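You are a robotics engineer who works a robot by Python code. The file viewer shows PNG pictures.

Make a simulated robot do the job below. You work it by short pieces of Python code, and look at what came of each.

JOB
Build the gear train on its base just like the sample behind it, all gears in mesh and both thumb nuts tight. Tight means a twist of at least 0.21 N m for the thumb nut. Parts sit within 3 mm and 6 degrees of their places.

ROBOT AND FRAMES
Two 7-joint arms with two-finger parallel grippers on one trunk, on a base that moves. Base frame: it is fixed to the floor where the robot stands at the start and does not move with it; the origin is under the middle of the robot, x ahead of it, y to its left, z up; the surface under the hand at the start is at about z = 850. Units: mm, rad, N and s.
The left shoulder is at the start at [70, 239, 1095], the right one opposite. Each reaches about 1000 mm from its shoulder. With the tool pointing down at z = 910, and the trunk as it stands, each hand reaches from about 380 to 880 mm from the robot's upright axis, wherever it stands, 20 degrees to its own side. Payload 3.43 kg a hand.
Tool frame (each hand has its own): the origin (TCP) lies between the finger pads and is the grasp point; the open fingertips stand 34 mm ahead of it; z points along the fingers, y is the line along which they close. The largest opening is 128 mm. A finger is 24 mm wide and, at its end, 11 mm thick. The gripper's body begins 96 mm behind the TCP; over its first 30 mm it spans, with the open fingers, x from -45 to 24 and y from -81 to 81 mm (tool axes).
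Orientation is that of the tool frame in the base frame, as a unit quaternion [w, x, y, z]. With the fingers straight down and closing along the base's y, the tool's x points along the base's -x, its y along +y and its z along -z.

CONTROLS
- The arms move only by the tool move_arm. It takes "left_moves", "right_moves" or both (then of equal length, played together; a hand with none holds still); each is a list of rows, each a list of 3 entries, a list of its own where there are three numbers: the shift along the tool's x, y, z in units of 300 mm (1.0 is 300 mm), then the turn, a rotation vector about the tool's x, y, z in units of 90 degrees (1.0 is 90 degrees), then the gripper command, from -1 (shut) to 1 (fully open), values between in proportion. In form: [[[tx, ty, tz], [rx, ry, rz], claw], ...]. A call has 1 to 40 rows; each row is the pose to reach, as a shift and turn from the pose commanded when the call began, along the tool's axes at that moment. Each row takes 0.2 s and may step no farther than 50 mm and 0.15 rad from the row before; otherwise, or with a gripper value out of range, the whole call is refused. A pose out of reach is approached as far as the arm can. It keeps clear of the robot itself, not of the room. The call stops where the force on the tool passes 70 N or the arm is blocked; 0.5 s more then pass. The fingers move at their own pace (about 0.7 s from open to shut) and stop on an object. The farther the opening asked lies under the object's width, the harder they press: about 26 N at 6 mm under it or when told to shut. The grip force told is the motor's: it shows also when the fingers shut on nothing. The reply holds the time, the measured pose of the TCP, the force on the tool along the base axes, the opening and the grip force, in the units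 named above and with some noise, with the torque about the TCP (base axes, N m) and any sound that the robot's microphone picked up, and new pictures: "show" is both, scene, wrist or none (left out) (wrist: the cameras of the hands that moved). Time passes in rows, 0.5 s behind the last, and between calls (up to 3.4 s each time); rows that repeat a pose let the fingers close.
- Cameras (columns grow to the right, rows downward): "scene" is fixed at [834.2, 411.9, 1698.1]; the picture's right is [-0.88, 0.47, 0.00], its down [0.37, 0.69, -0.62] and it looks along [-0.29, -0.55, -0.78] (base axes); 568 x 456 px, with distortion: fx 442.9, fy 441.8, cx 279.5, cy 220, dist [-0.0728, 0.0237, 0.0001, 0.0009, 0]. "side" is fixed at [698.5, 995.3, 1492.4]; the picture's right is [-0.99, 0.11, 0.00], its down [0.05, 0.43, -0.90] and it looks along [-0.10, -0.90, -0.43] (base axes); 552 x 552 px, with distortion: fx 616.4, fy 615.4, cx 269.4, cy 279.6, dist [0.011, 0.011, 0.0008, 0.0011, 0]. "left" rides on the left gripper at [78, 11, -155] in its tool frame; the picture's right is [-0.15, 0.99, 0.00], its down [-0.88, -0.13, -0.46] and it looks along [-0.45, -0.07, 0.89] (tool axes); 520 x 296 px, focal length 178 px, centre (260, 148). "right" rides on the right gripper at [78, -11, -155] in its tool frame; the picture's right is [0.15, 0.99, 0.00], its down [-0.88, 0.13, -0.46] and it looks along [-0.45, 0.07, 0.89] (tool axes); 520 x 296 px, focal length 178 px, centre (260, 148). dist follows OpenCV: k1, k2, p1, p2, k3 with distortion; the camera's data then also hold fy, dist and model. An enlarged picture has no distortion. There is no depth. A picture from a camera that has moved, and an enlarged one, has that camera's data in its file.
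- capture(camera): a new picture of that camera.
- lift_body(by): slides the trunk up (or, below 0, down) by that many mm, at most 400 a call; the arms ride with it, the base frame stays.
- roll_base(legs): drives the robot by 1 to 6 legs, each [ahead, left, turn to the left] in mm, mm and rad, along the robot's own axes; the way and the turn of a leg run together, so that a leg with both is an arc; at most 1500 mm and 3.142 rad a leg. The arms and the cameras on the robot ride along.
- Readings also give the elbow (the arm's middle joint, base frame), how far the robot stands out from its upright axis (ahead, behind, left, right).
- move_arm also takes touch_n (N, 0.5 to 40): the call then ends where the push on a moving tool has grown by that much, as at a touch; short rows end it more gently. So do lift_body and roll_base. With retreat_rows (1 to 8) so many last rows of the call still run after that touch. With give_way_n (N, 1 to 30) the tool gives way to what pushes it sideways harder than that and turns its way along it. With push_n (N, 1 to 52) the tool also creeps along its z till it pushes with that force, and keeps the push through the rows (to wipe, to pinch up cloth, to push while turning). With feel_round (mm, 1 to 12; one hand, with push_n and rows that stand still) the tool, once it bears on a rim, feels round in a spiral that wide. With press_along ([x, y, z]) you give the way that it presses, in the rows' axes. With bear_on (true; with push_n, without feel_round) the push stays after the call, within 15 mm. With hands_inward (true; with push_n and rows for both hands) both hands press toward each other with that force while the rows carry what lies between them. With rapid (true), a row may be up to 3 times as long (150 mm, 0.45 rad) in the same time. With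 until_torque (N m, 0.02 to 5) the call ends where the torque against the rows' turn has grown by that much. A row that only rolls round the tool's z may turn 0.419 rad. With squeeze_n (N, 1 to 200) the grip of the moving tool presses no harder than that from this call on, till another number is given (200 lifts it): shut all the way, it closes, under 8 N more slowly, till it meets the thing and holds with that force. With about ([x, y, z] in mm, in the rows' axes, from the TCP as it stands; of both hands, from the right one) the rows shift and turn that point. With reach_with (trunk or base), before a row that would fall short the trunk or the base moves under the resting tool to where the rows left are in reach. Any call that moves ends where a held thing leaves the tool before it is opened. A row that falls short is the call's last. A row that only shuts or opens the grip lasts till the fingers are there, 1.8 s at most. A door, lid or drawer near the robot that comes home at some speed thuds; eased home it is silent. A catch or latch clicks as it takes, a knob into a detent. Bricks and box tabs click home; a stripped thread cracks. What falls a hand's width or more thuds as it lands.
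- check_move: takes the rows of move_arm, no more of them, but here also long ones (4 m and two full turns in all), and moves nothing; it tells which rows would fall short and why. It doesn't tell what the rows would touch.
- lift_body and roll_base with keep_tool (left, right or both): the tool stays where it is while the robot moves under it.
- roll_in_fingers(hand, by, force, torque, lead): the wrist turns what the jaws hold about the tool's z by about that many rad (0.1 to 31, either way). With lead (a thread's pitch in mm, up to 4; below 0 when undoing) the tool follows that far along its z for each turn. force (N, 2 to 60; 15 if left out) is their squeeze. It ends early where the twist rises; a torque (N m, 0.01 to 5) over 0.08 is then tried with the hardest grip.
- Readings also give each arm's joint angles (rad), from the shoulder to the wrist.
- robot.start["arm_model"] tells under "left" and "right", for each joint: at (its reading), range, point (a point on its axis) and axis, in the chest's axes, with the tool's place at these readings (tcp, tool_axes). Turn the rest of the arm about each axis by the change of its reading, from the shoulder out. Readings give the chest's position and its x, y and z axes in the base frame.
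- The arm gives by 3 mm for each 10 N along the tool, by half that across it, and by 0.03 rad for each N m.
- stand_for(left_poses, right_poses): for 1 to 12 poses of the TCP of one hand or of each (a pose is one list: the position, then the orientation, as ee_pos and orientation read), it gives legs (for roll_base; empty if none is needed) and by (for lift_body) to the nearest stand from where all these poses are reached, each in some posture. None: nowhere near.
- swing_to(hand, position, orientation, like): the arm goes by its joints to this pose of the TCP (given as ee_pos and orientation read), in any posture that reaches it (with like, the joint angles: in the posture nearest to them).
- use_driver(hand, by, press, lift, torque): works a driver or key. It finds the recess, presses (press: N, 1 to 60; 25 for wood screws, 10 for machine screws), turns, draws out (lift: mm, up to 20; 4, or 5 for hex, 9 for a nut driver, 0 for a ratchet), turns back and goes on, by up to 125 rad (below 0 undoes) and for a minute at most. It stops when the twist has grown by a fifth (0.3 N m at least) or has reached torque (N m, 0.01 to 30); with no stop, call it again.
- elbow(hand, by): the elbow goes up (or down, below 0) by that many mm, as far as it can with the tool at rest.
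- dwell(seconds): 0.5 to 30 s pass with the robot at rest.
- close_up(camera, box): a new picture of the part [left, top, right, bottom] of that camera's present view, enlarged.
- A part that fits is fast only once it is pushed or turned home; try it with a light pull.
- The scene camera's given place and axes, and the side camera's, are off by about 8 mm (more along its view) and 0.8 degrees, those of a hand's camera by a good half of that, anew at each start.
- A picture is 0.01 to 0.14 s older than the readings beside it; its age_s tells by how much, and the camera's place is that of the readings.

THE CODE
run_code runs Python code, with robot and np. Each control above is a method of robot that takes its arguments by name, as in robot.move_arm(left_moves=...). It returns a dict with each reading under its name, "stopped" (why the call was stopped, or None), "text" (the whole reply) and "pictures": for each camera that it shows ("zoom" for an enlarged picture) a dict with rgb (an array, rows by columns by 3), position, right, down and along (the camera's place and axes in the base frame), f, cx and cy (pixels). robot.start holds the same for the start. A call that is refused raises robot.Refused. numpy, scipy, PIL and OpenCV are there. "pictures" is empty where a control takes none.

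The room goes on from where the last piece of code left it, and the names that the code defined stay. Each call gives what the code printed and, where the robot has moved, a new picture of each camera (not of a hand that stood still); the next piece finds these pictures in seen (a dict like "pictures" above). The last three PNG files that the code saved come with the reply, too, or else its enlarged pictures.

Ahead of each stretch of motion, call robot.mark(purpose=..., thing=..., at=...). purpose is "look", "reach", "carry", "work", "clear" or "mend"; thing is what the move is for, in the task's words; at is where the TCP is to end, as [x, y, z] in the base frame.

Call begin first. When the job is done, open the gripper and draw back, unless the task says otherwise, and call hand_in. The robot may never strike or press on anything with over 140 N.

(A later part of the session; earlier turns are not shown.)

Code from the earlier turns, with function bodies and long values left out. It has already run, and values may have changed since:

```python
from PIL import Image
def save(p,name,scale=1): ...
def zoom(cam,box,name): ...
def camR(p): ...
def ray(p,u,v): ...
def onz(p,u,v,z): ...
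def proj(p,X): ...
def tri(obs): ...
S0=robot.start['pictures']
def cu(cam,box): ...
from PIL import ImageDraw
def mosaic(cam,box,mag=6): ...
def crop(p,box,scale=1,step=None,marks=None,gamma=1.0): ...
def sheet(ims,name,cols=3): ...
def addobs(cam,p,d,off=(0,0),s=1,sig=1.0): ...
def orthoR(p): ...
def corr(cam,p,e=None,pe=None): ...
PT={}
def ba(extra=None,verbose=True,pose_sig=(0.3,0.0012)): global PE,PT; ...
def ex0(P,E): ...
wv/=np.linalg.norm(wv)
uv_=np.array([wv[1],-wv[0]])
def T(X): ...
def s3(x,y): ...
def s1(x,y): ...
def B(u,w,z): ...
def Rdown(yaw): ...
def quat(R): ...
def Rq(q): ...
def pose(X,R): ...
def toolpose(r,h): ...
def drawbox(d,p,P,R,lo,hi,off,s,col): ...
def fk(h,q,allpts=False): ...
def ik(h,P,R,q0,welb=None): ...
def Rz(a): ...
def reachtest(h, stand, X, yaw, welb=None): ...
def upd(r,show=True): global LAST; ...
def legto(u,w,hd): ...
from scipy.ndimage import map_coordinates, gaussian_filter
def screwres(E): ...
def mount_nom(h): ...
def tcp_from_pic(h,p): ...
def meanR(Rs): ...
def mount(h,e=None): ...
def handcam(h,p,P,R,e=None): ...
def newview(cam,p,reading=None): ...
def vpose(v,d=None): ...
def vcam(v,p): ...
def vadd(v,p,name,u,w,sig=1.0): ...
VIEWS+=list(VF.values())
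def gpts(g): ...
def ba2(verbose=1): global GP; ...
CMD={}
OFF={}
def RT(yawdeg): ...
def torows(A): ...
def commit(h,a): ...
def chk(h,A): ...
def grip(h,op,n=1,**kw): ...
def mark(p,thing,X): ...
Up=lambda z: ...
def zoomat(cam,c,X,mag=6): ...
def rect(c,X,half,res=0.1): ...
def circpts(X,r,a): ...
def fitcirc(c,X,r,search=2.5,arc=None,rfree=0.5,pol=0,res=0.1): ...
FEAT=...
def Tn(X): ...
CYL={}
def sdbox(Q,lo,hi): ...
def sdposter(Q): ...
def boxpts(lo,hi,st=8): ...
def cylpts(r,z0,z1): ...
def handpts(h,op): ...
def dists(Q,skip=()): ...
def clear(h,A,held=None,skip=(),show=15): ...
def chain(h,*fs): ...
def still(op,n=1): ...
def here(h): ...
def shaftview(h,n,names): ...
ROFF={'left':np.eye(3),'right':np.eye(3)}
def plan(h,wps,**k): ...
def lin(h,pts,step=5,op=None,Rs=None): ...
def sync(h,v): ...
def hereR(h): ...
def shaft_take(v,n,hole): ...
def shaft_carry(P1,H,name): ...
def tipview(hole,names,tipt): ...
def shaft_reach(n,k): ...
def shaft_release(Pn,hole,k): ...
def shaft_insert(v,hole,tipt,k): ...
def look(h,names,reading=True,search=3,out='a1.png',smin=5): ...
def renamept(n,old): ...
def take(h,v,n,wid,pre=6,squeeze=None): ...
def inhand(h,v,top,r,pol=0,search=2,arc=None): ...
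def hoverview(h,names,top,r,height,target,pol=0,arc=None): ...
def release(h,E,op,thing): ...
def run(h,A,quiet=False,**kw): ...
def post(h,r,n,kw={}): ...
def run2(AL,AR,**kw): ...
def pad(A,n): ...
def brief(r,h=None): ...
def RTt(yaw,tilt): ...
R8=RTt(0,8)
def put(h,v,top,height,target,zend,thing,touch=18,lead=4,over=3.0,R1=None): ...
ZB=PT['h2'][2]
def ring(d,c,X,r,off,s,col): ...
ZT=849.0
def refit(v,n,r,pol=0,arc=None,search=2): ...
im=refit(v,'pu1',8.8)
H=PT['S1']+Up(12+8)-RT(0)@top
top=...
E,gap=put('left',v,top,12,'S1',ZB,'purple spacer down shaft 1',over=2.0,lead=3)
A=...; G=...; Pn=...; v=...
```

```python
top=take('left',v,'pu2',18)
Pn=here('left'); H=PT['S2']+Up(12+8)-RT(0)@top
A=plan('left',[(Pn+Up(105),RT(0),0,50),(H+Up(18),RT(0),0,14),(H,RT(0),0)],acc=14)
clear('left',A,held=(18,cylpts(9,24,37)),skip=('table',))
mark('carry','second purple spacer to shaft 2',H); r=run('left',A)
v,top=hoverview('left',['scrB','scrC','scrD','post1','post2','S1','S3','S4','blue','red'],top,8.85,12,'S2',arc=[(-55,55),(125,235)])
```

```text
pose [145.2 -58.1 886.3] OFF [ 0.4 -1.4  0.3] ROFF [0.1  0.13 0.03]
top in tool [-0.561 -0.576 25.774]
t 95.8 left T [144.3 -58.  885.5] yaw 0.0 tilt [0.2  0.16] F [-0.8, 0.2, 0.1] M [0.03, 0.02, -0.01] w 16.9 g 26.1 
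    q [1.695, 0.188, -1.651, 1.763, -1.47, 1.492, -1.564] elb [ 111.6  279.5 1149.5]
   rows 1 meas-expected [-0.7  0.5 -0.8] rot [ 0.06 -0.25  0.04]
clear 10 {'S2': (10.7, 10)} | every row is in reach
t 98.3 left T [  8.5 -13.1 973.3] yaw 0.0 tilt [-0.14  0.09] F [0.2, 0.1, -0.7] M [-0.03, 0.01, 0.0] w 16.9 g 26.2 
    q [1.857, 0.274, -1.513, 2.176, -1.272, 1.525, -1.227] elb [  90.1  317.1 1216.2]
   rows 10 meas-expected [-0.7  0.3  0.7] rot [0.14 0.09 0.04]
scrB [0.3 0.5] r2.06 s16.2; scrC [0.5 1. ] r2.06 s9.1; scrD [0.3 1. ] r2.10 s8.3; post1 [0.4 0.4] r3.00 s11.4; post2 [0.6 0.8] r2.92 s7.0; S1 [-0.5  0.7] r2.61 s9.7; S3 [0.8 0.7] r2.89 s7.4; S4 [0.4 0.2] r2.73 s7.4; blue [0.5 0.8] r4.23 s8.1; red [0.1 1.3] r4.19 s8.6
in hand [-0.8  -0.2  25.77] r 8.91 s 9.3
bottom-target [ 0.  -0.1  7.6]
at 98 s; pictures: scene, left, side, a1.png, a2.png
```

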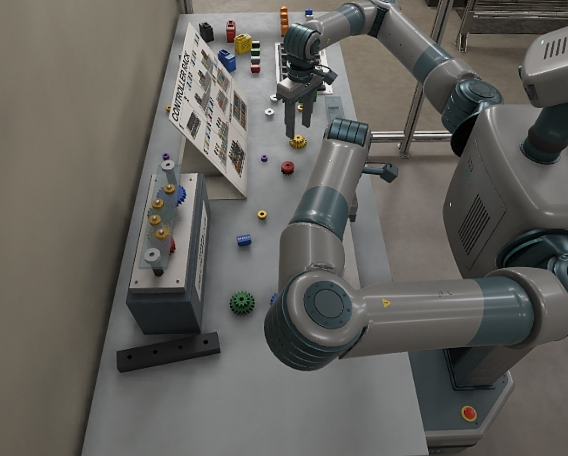

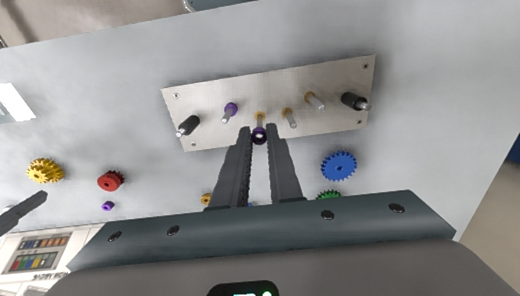

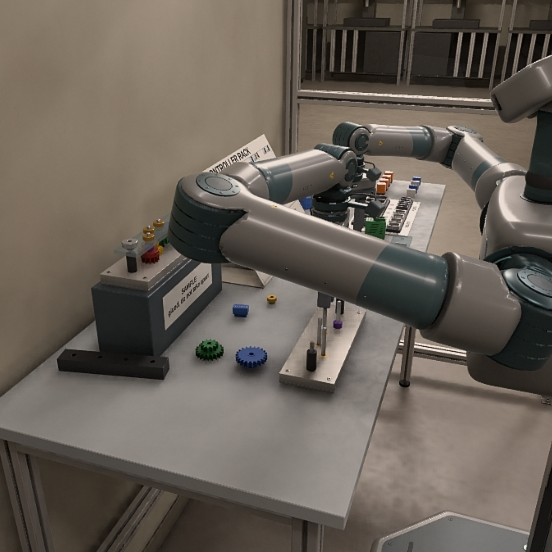

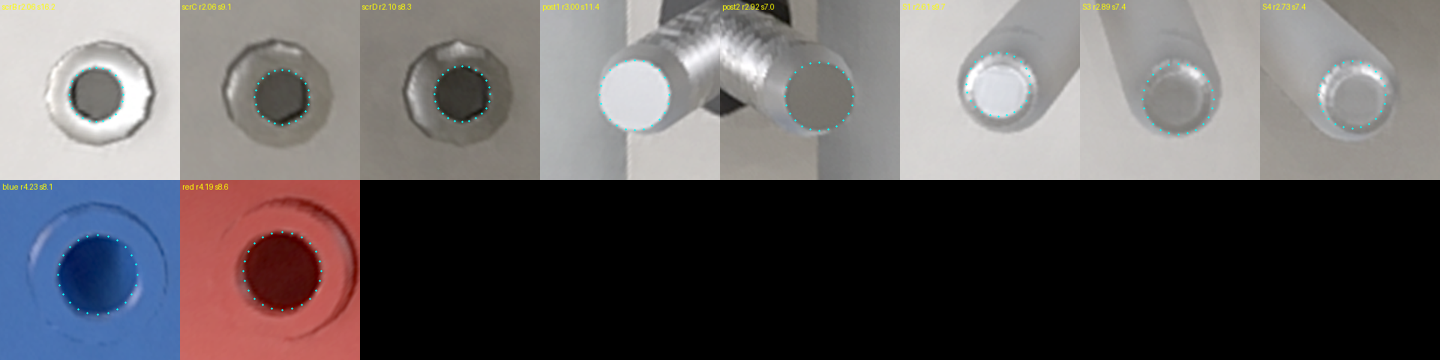

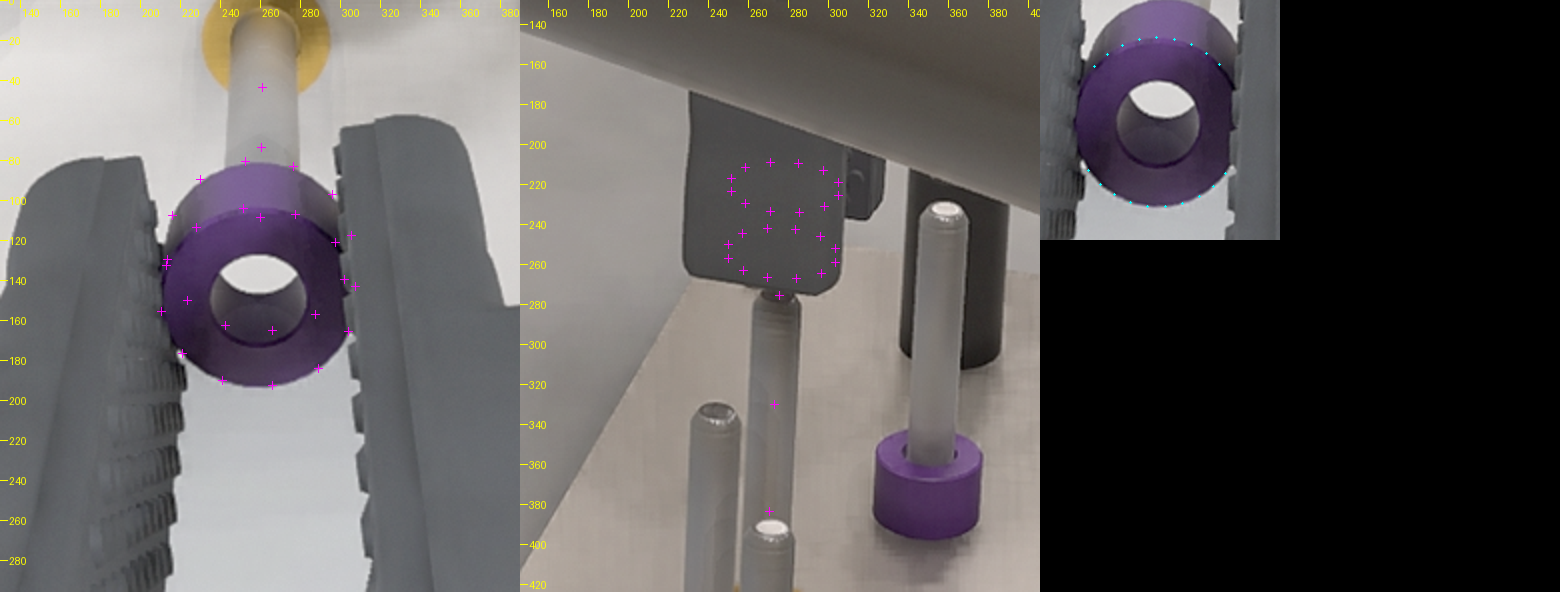

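```python
NREN=[0]
def moved(n):
    NREN[0]+=1; renamept(n,'%s_%d'%(n,NREN[0]))
v['obs'].pop('S1',None); moved('S1')
E,gap=put('left',v,top,12,'S2',ZB,'second purple spacer down shaft 2',over=2.0,lead=3)
if gap<2:
    r=release('left',E,28,'second purple spacer'); moved('S2')
    PT['P2']=np.array([*PT['h2'][:2],ZB+12]); CYL['P2']=9; OFF['left']=(OFF['left']+np.array(r['left_ee_pos'])-CMD['left'][0])/2
    Pn=here('left'); W=B(200,185,985)
    A=plan('left',[(Pn+Up(85),RT(0),28,22),(W,RT(45),54)])
    clear('left',A); mark('clear','second purple spacer; make room, toward the green gear',W); r=run('left',A)
```

```text
pose [  9.  -13.  972.3] OFF [ 0.3 -1.2 -0. ] ROFF [-0.01  0.06  0.03]
t 101.7 left T [  8.3 -13.5 907.1] yaw 0.0 tilt [-0.14  0.09] F [1.8, -1.2, 1.1] M [0.0, -0.01, -0.01] w 16.9 g 25.9 
    q [1.763, 0.264, -1.613, 2.218, -1.422, 1.466, -1.187] elb [  98.2  310.  1172.1]
   rows 15 meas-expected [-0.9 -0.3  2.3] rot [0.14 0.09 0.04]
above its seat by 0.3
t 102.4 left T [  9.8 -15.9 907.1] yaw 0.0 tilt [-0.05  0.22] F [0.3, 0.3, 0.0] M [0.01, 0.03, -0.02] w 27.8 g 0.0 
    q [1.765, 0.26, -1.611, 2.211, -1.419, 1.468, -1.19] elb [ 100.9  309.1 1174.9]
   rows 2 meas-expected [-0.6 -3.1  0.3] rot [ 0.22 -0.05  0.04]
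clear 12 {'S1': (3.1, 1.0), 'P2': (3.5, 0.0), 'P1': (4.3, 0.0), 'base': (4.6, 0.0), 'S3': (7.0, 1.0), 'S2': (8.7, 0.0)} | every row is in reach
t 105.4 left T [199.1 186.9 986.7] yaw 44.9 tilt [ 0.2  -0.28] F [-0.4, 0.2, 0.9] M [0.02, -0.01, -0.01] w 53.8 g 0.0 
    q [1.866, 0.693, -1.639, 1.817, -1.326, 1.623, -1.222] elb [  22.3  480.6 1195. ]
   rows 12 meas-expected [-0.   2.1  1.7] rot [-0.34 -0.06 -0.08]
at 105 s; pictures: scene, left, side
```

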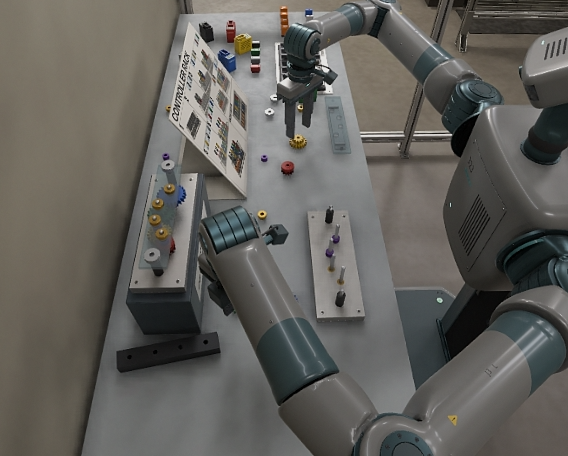

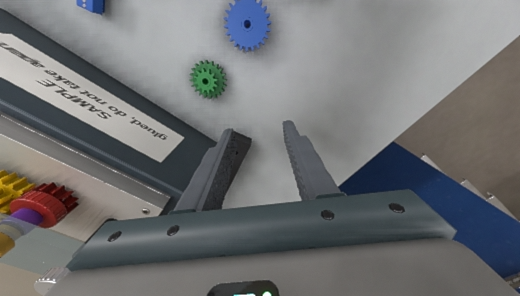

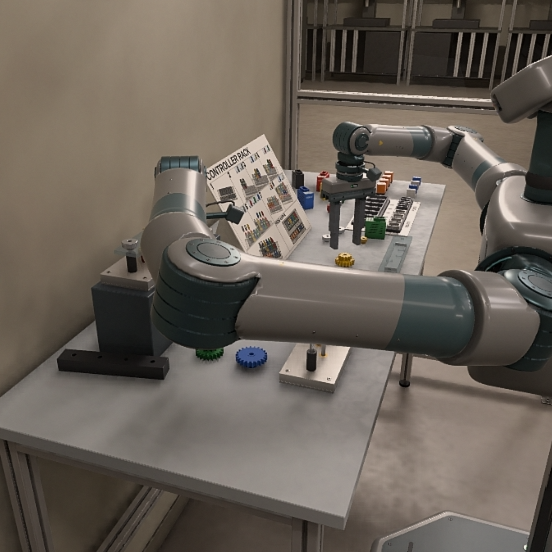

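```python
vl=look('left',['green','blue']); VIEWS.append(vl)
vr2=look('right',['yellow','red','pu3','bu2']); vr2['wt']=1; VIEWS.append(vr2); ba2(0)
def gearview(h,v,X,half,z=None,res=0.1,mag=5):
    X=np.array(X,float)
    if z is not None: X[2]=z
    c0=vcam(v,v['p0']) if 'p0' in v else corr(h,S0[h]); uv=proj(c0,circpts(X,half,np.linspace(0,6.28,12)))
    box=[uv[:,0].min(),uv[:,1].min(),uv[:,0].max(),uv[:,1].max()]
    m=mosaic(h,box,6); c=vcam(v,m); return rect(c,X,half,res),c
ims=[]
for h,v_,n,half in(('right',vr2,'yellow',30),('right',vr2,'red',30),('left',vl,'green',34),('left',vl,'blue',34)):
    im,c=gearview(h,v_,PT[n],half,PT[n][2]-0.6); I=Image.fromarray((255*(im/255.)**0.7).astype(np.uint8)); d=ImageDraw.Draw(I)
    for r_ in(17.5,20,25,30): d.ellipse([(half-r_)*10,(half-r_)*10,(half+r_)*10,(half+r_)*10],outline=(255,0,255))
    ims.append(I); print(n,T(PT[n]))
sheet(ims,'a1.png',2)
mp=mosaic('right',[55,0,260,170]); cp=vcam(vr2,mp); crop(mp,[0,0,1230,1020],1,100).save('a2.png')
```

```text
green [ 1.  -0.4] r4.39 s9.6; blue [ 0.8 -0.5] r4.51 s9.2
yellow [ 0.  -0.7] r4.39 s8.9; red [ 0.4 -0.5] r4.31 s8.4; pu3 [ 0.5 -0.7] r4.27 s10.1; bu2 [ 0.1 -1. ] r4.27 s10.2
yellow [  58.8 -411.2  872.4]
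red [  93.3 -300.7  872.4]
green [207.4  98.2 872.6]
blue [117.5 107.5 872.4]
at 105 s; pictures: a1.png, a2.png
```

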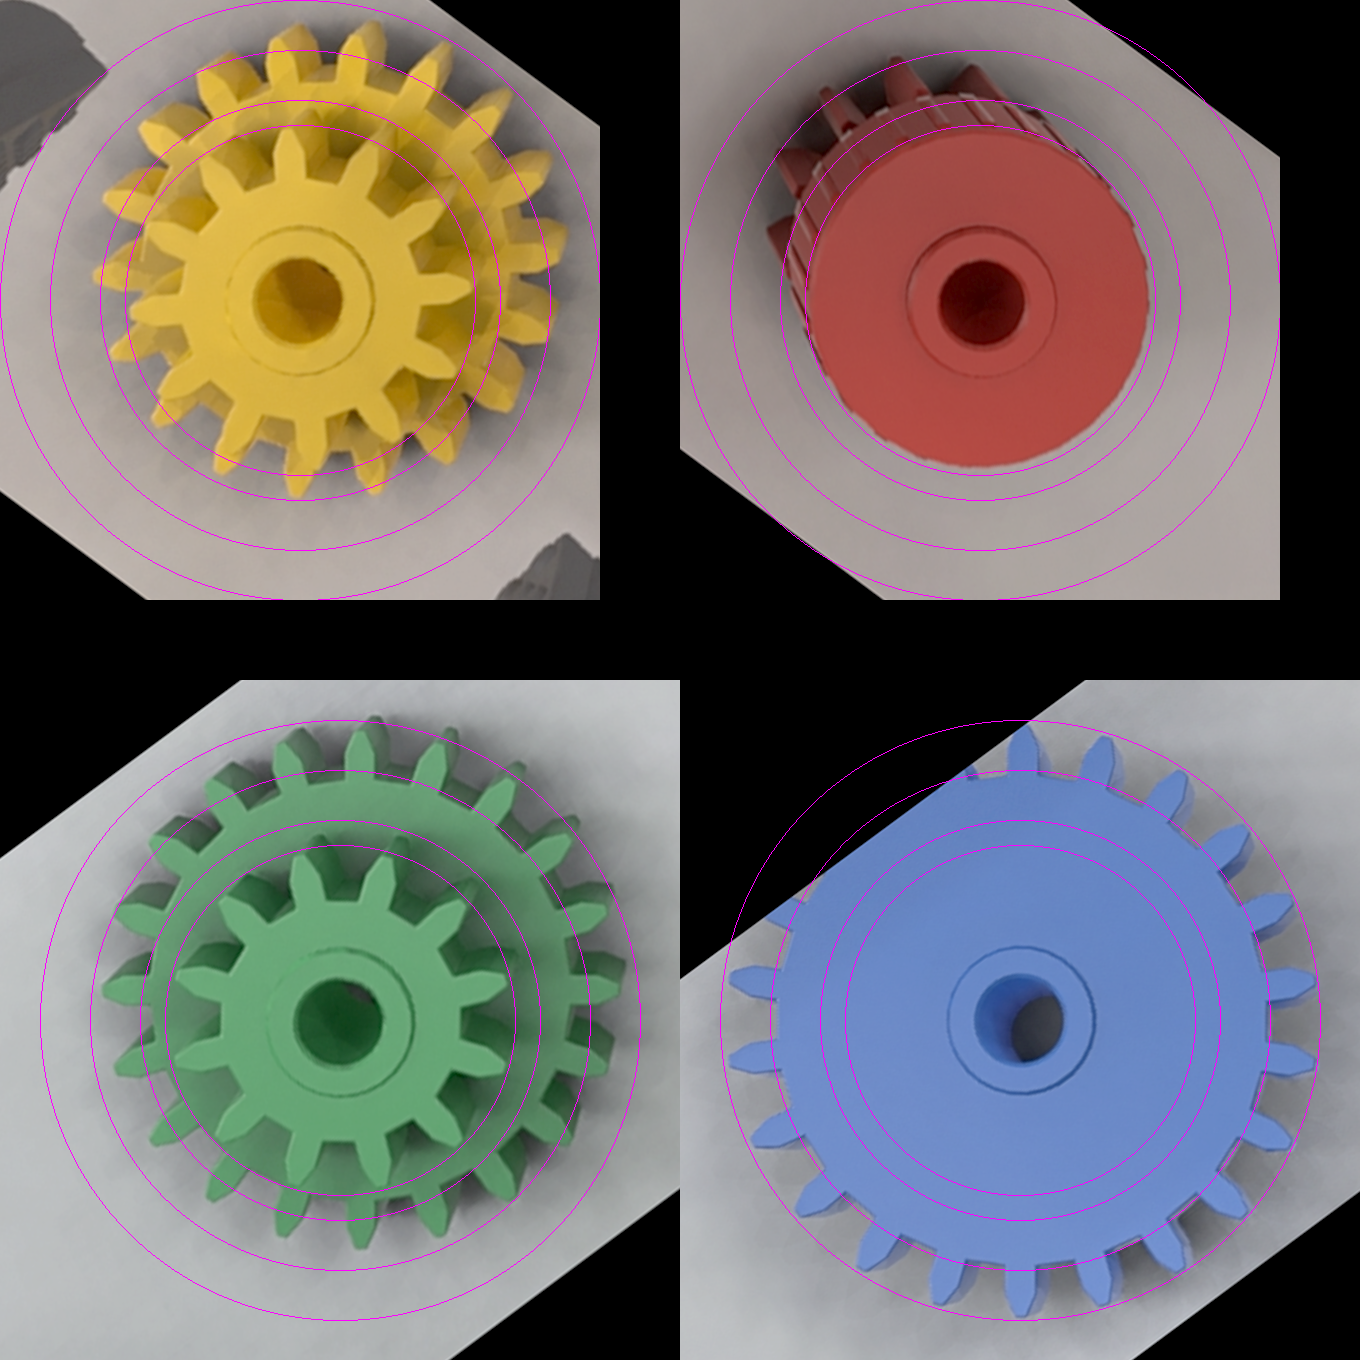

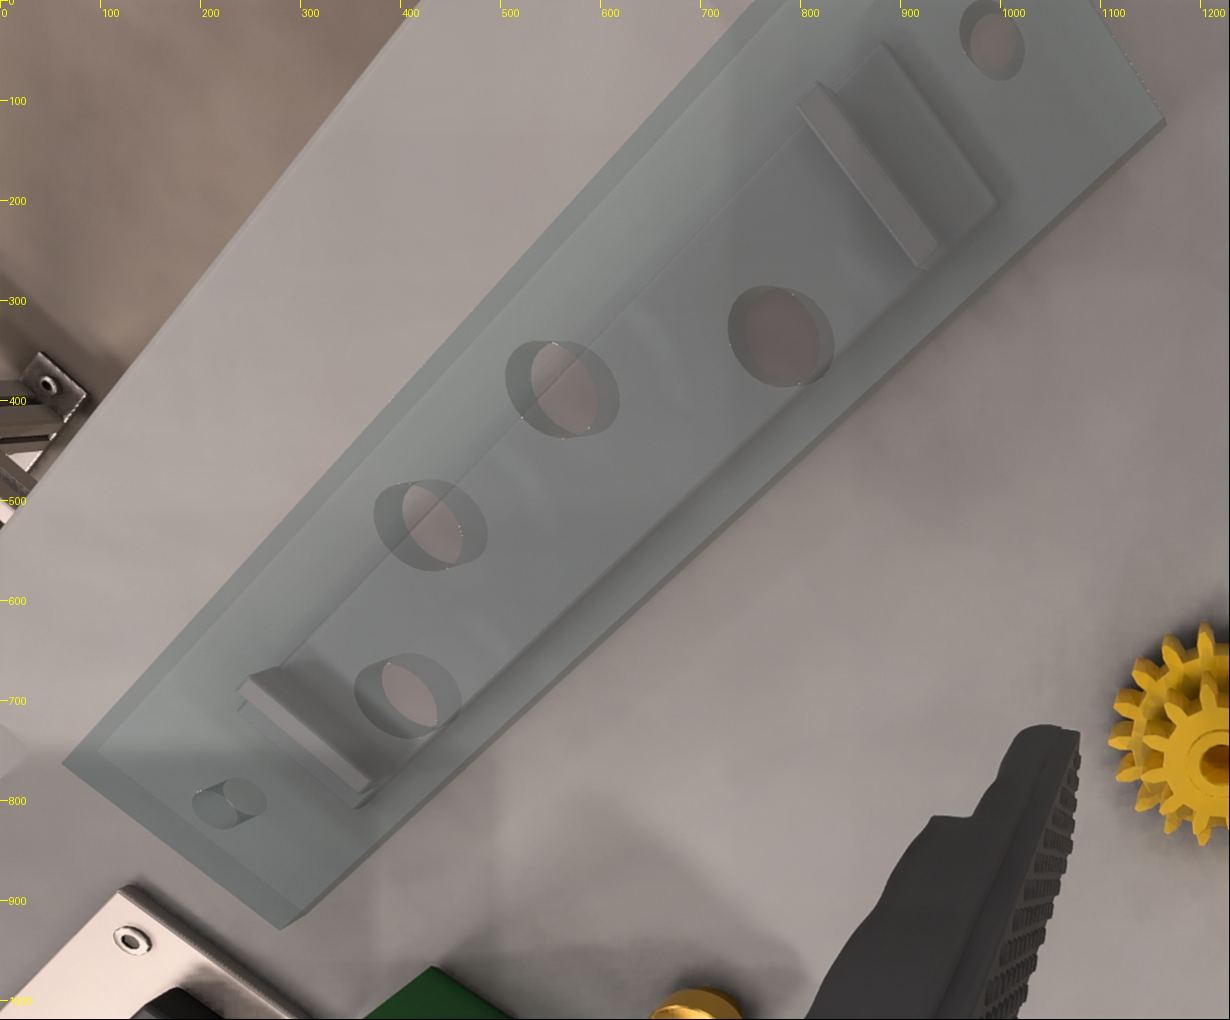

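```python
def toothline(N):
    rt=1.25*N+2.2; rr=1.25*N-3.0; pts=[]; nrm=[]
    prof=[(rr+0.6,1.52),(rr+2.3,1.5),(rr+3.0,1.38),(rt,0.5)]
    for s in(1,-1):
        for (r0,w0),(r1,w1) in zip(prof[:-1],prof[1:]):
            for t in np.arange(0,1,0.5/np.hypot(r1-r0,w1-w0)):
                pts.append((r0+(r1-r0)*t,s*(w0+(w1-w0)*t))); n=np.array([-(w1-w0),s*(r1-r0)]); nrm.append(n/np.linalg.norm(n))
    pts.append((rt,0)); nrm.append((1,0)); return np.array(pts),np.array(nrm)
def fitgear(c,X,N,arc=None,search=0.6,ph0=None,res=0.1,label=''):
    half=1.25*N+6; im=rect(c,X,half,res); f=gaussian_filter(im.astype(np.float32),(1.5,1.5,0)); pts,nrm=toothline(N); pitch=360/N
    def outline(ph):
        a=np.radians(ph+pitch*np.arange(N))
        if arc is not None: a=a[[any((np.degrees(x)-lo)%360<hi-lo for lo,hi in arc) for x in a]]
        Rm=np.array([[np.cos(a),-np.sin(a)],[np.sin(a),np.cos(a)]]).transpose(2,0,1)
        return np.einsum('kij,pj->kpi',Rm,pts).reshape(-1,2),np.einsum('kij,pj->kpi',Rm,nrm).reshape(-1,2)
    def score(du,dw,ph):
        p,n=outline(ph); o=[]
        for s in(-0.3,0.3):
            q=(p+s*n+[du,dw]+half)/res-.5; o.append(np.stack([map_coordinates(f[...,k],q.T,order=1,mode='nearest') for k in range(3)],-1))
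        return np.sqrt(np.linalg.norm(o[1]-o[0],axis=-1)+1).mean()
    phs=np.arange(0,pitch,0.5) if ph0 is None else ph0+np.arange(-4,4.1,0.5); g=np.arange(-search,search+.01,0.3) if search else [0]
    best=max((score(a,b,ph),a,b,ph) for a in g for b in g for ph in phs); g=np.arange(-.2,.21,0.1) if search else [0]
    best=max((score(best[1]+a,best[2]+b,best[3]+p_),best[1]+a,best[2]+b,best[3]+p_) for a in g for b in g for p_ in np.arange(-.6,.61,.15))
    s,du,dw,ph=best; I=Image.fromarray((255*(im/255.)**0.65).astype(np.uint8)); d=ImageDraw.Draw(I)
    for u,w in (outline(ph)[0]+[du,dw]+half)/res: d.point((w,u),fill=(255,0,255)); d.point((w+1,u),fill=(255,0,255))
    d.text((3,3),'%s N%d ph %.1f s%.1f'%(label,N,ph%pitch,s),fill=(255,255,255))
    print(label,'N',N,'phase %.1f'%(ph%pitch),'off',round(du,1),round(dw,1),'s %.1f'%s)
    return ph%pitch,np.array(X)+np.r_[du*uv_+dw*wv,0],I
ims=[];PH={}
for h,v_,n,half,gs in(('right',vr2,'yellow',30,[(12,0.8,None),(18,12.8,None)]),('right',vr2,'red',26,[(12,23.2,[(170,300)])]),('left',vl,'green',34,[(12,0.8,None),(20,12.8,None)]),('left',vl,'blue',34,[(22,0.8,None)])):
    im,c=gearview(h,v_,PT[n]-Up(10),half+4)
    for N,dz,arc in gs:
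        PH[n,N],_,I=fitgear(c,PT[n]-Up(dz),N,arc,label=n); ims.append(I)
sheet(ims,'a1.png',3)
P,R=sync('right',vr2); ROFF['right']=np.eye(3)
yy=(PH['yellow',12]+15-90+45+15)%30-15-45; print('yaw',yy)
Gy=PT['yellow']+Up(34-9.5)
A=plan('right',[(Gy+Up(14),RT(yy),50,8),(Gy,RT(yy),48)],vend=7); clear('right',A)
mark('reach','yellow gear',Gy); r=run('right',A)
v=look('right',['yellow','red','pu3','bu2'],out='a2.png')
```

```text
yellow N 12 phase 4.5 off 0.0 0.0 s 8.6
yellow N 18 phase 12.5 off 0.0 0.0 s 8.4
red N 12 phase 8.8 off 0.3 0.1 s 4.8
green N 12 phase 14.0 off 0.2 0.0 s 8.6
green N 20 phase 0.2 off 0.2 0.1 s 7.7
blue N 22 phase 16.1 off 0.0 0.1 s 6.8
pose [  59.  -410.   932.5] OFF [0.3 0.8 1.5] ROFF [ 0.04  0.01 -0.15]
yaw -40.5
clear 4 {'yellow': (1.0, 4), 'table': (14.4, 4)} | every row is in reach
t 106.8 right T [  57.7 -409.2  897.3] yaw -40.7 tilt [-0.34  0.05] F [-0.2, -0.1, 0.5] M [-0.01, 0.02, 0.01] w 47.9 g 0.1 
    q [1.599, 1.306, -1.478, 2.199, -1.492, 1.663, -1.545] elb [-179.6 -649.9 1103.5]
   rows 4 meas-expected [-0.1  2.3  0.4] rot [ 0.19  0.29 -0.25]
yellow [-0.3  0.1] r4.35 s8.2; red [0. 0.] r4.27 s8.8; pu3 [-0.2  0. ] r4.23 s9.6; bu2 [-0.4  0.2] r4.27 s9.9
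at 107 s; pictures: scene, right, side, a2.png
```

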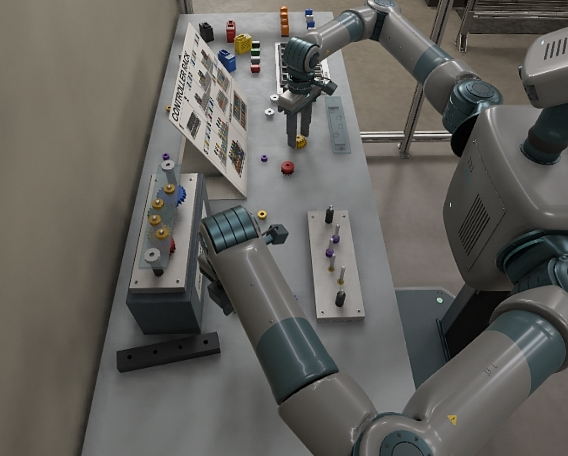

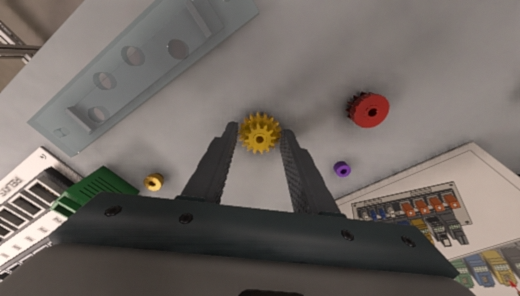

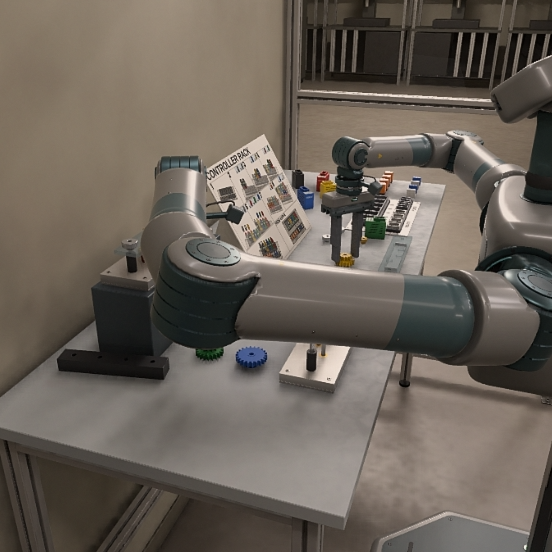

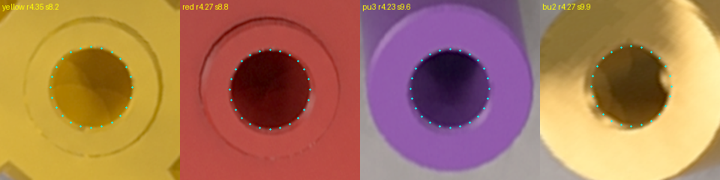

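View /workdir/runs/start0/a1.png

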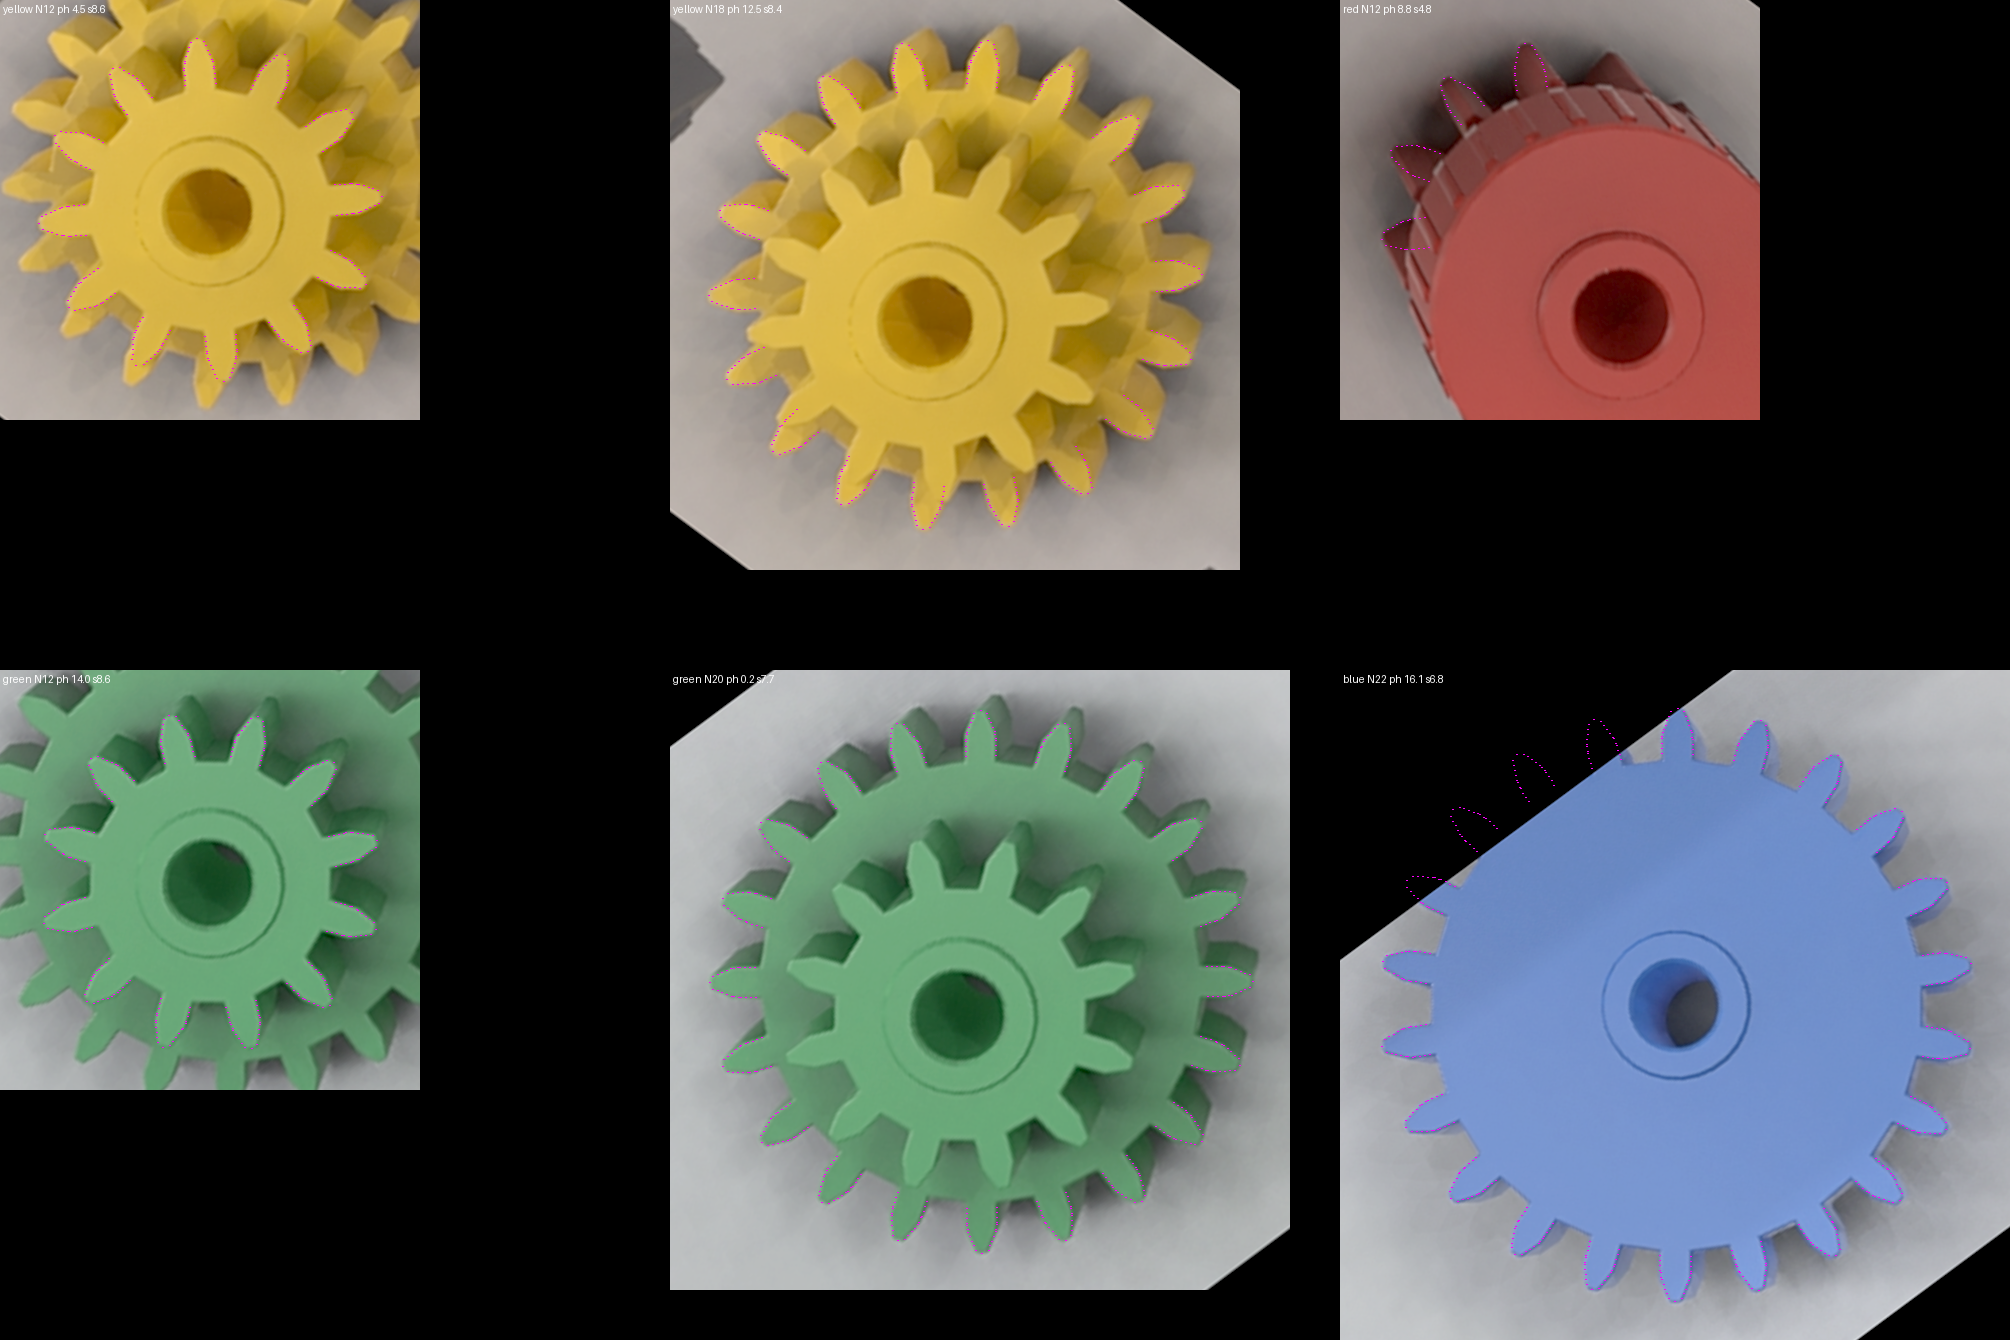

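```python
vy=v; mp2=mosaic('right',[20,0,262,175])
_,cred=gearview('right',v,PT['red']-Up(10),30)
top=take('right',v,'yellow',34)
for n in('S1','S2'): FEAT[n]=(2.55,0)
Ry=RT(yy); Pn=here('right'); H=PT['S3']+Up(24+8)-Ry@top
A=plan('right',[(Pn+Up(108),Ry,0,50),(H+Up(18),Ry,0,14),(H,Ry,0)],acc=14)
clear('right',A,held=(34,np.vstack([cylpts(25,36,49),cylpts(17,24,36)])),skip=('table',))
```

```text
pose [  57.6 -410.6  897.5] OFF [-0.5  1.9  2.1] ROFF [ 0.24  0.3  -0.22]
top in tool [-1.301  0.365 25.005]
t 107.7 right T [  56.8 -410.7  897.5] yaw -40.6 tilt [-0.08  0.24] F [-0.3, 0.1, 0.2] M [0.02, 0.02, 0.02] w 32.1 g 26.5 
    q [1.597, 1.307, -1.477, 2.201, -1.496, 1.66, -1.546] elb [-183.4 -651.  1102.1]
   rows 1 meas-expected [-0.8  0.2  0. ] rot [ 0.25 -0.03 -0.09]
clear 17 {'S4': (11.8, 17)} | every row is in reach
at 108 s; pictures: scene, right, side, 594_zoom.png, 595_zoom.png, 596_zoom.png
```

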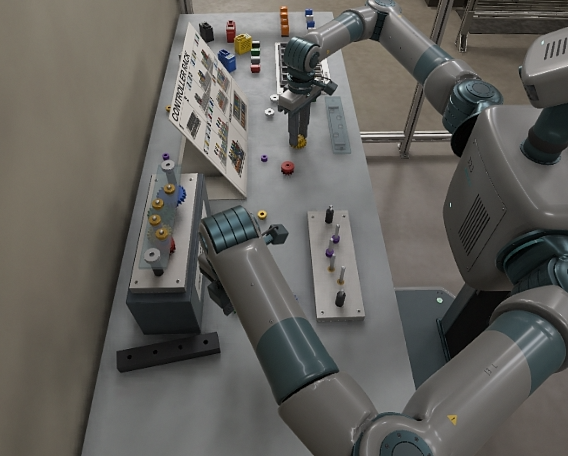

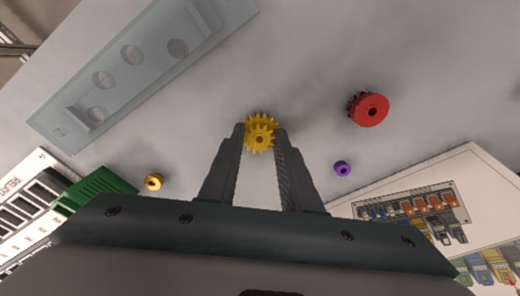

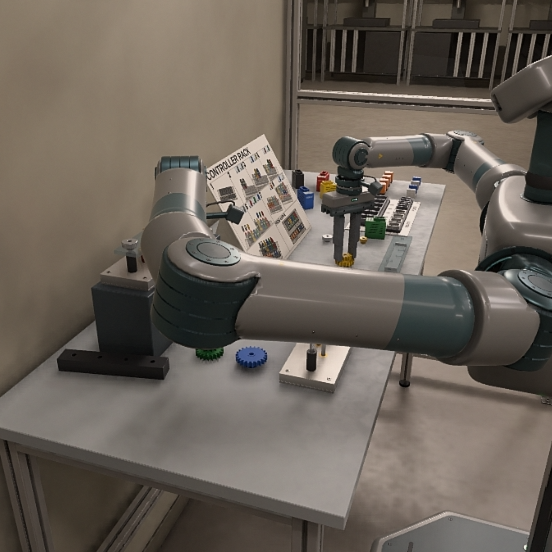

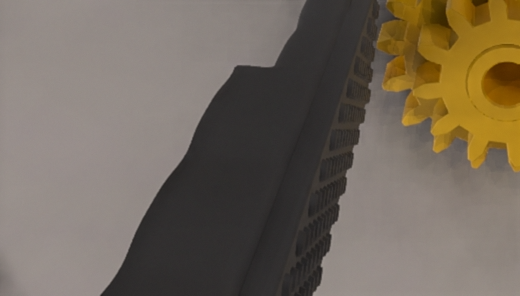

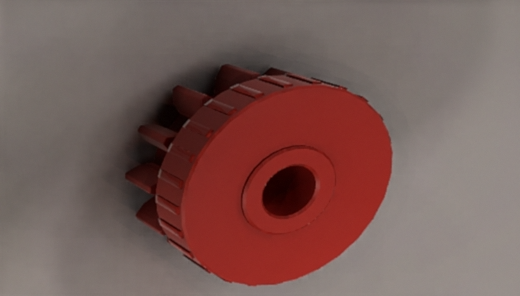

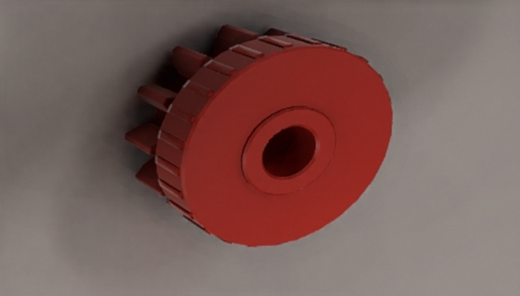

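```python
mark('carry','yellow gear to shaft 3',H); r=run('right',A)
def hoverview(h,names,top,r,height,target,pol=0,arc=None,fixed='side'):
    v=look(h,names); VIEWS.append(v); ba2(0); P,R=vpose(v)
    t,im,z,c=inhand(h,v,top,r,pol,arc=arc); bot=P+R@t-Up(height); a=np.linspace(0,6.28,12,endpoint=False)
    zs=zoomat(fixed,corr(fixed,S0[fixed]),PT[target]); cz=corr(fixed,zs); u,w=proj(cz,PT[target])[0]
    pts=np.vstack([PT[target],PT[target]-Up(20),PT[target]-Up(40),circpts(bot,r,a),circpts(P+R@t,r,a)])
    sheet([crop(z,[130,0,390,296],2,20,marks=proj(c,pts),gamma=0.7),crop(zs,[u-130,w-148,u+130,w+148],2,20,marks=proj(cz,pts),gamma=0.7),im],'a2.png',3)
    print('bottom-target',T(bot)-T(PT[target])); return v,t
v,top=hoverview('right',['scrA','scrB','scrC','scrD','post1','post2','S1','S2','S4','blue','green'],top,7.4,24,'S3')
```

```text
t 112.4 right T [  9.3  27.  983.5] yaw -40.6 tilt [0.01 0.11] F [0.1, 0.4, 0.5] M [-0.01, 0.0, -0.04] w 32.1 g 25.7 
    q [1.848, 0.202, -1.475, 2.112, -1.265, 1.557, -0.524] elb [  89.1 -303.5 1215.1]
   rows 17 meas-expected [ 0.3 -1.7 -0.4] rot [ 0.1  -0.06 -0.09]
scrA [ 0.3 -1.9] r2.06 s10.2; scrB [ 0.1 -2. ] r2.06 s13.1; scrC [ 0.1 -1. ] r2.10 s10.2; scrD [-0.2 -1.1] r2.10 s13.1; post1 [ 0.2 -2.1] r3.00 s10.1; post2 [ 0. -1.] r3.00 s9.4; S1 [-0.5 -1.7] r2.53 s9.9; S2 [0.7 2.7] r2.65 s1.6; S4 [-0.3 -1.1] r2.45 s7.0; blue [ 0.3 -0.9] r4.27 s7.7; green [ 0.5 -0.9] r4.23 s8.0
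in hand [-1.37  0.16 25.01] r 7.1 s 4.6
bottom-target [ 2.1 -0.5  7. ]
at 112 s; pictures: scene, right, side, a1.png, a2.png
```

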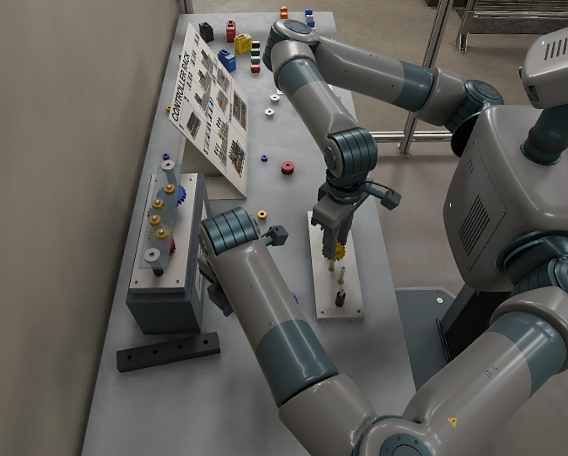

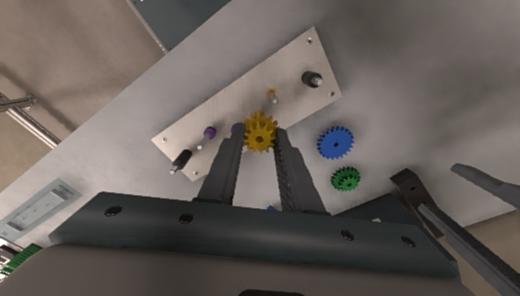

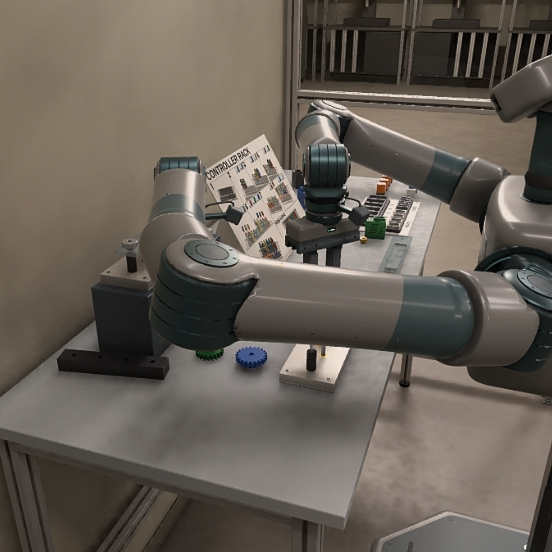

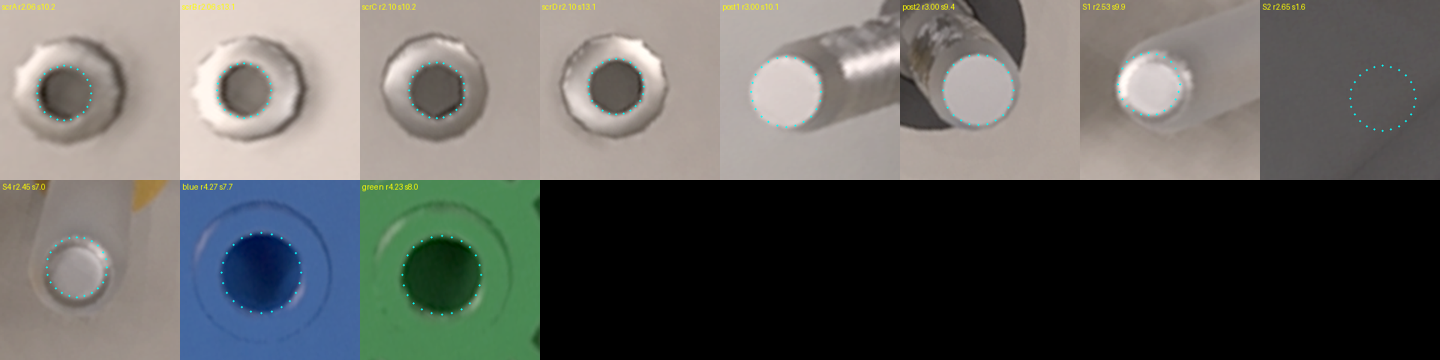

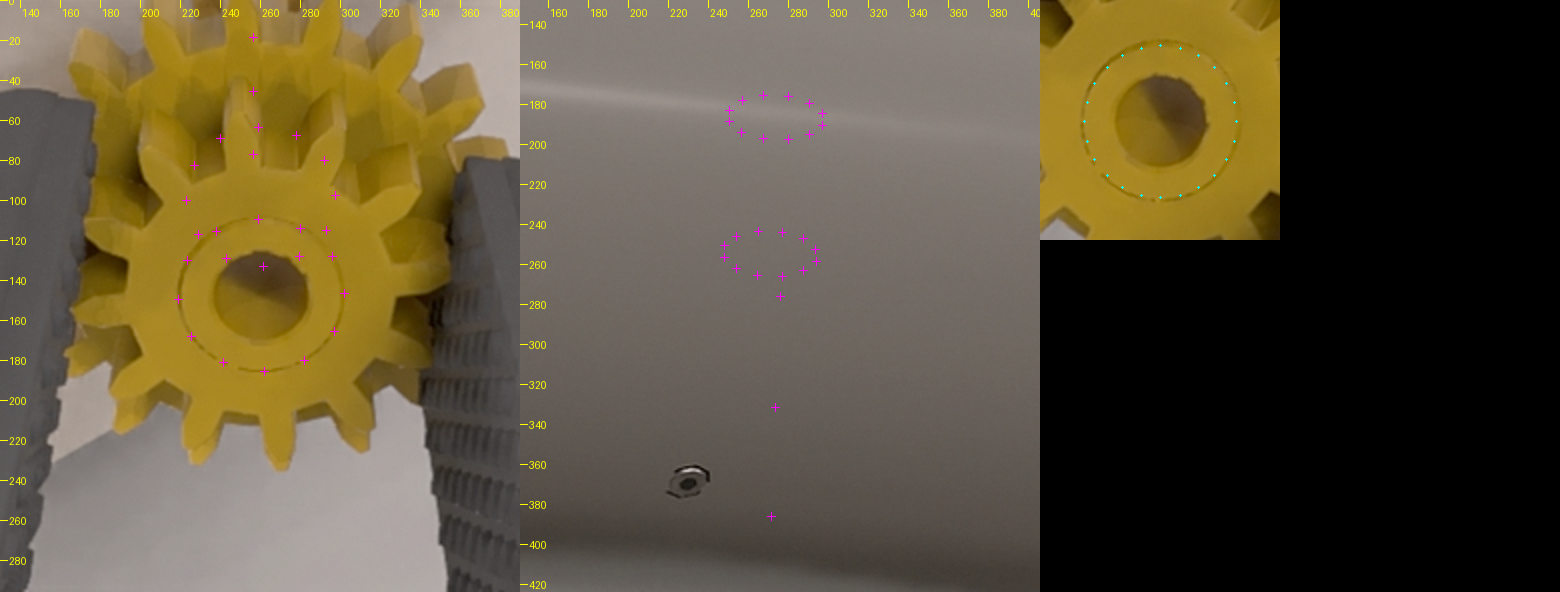

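```python
E,gap=put('right',v,top,24,'S3',ZB,'yellow gear down shaft 3',over=2.0,lead=3)
```

```text
pose [ 10.1  27.7 983.2] OFF [0.8 0.5 1.4] ROFF [ 0.22 -0.05 -0.15]
t 115.8 right T [  7.1  28.4 917.2] yaw -40.6 tilt [ 0.11 -0.01] F [1.5, -3.0, 5.0] M [-0.11, -0.04, 0.05] w 32.1 g 26.3 
    q [1.752, 0.19, -1.576, 2.164, -1.414, 1.497, -0.475] elb [  97.4 -294.2 1176.2]
   rows 15 meas-expected [-0.7  0.7  1.2] rot [-0.06 -0.1  -0.09]
above its seat by -0.8
at 116 s; pictures: scene, right, side
```

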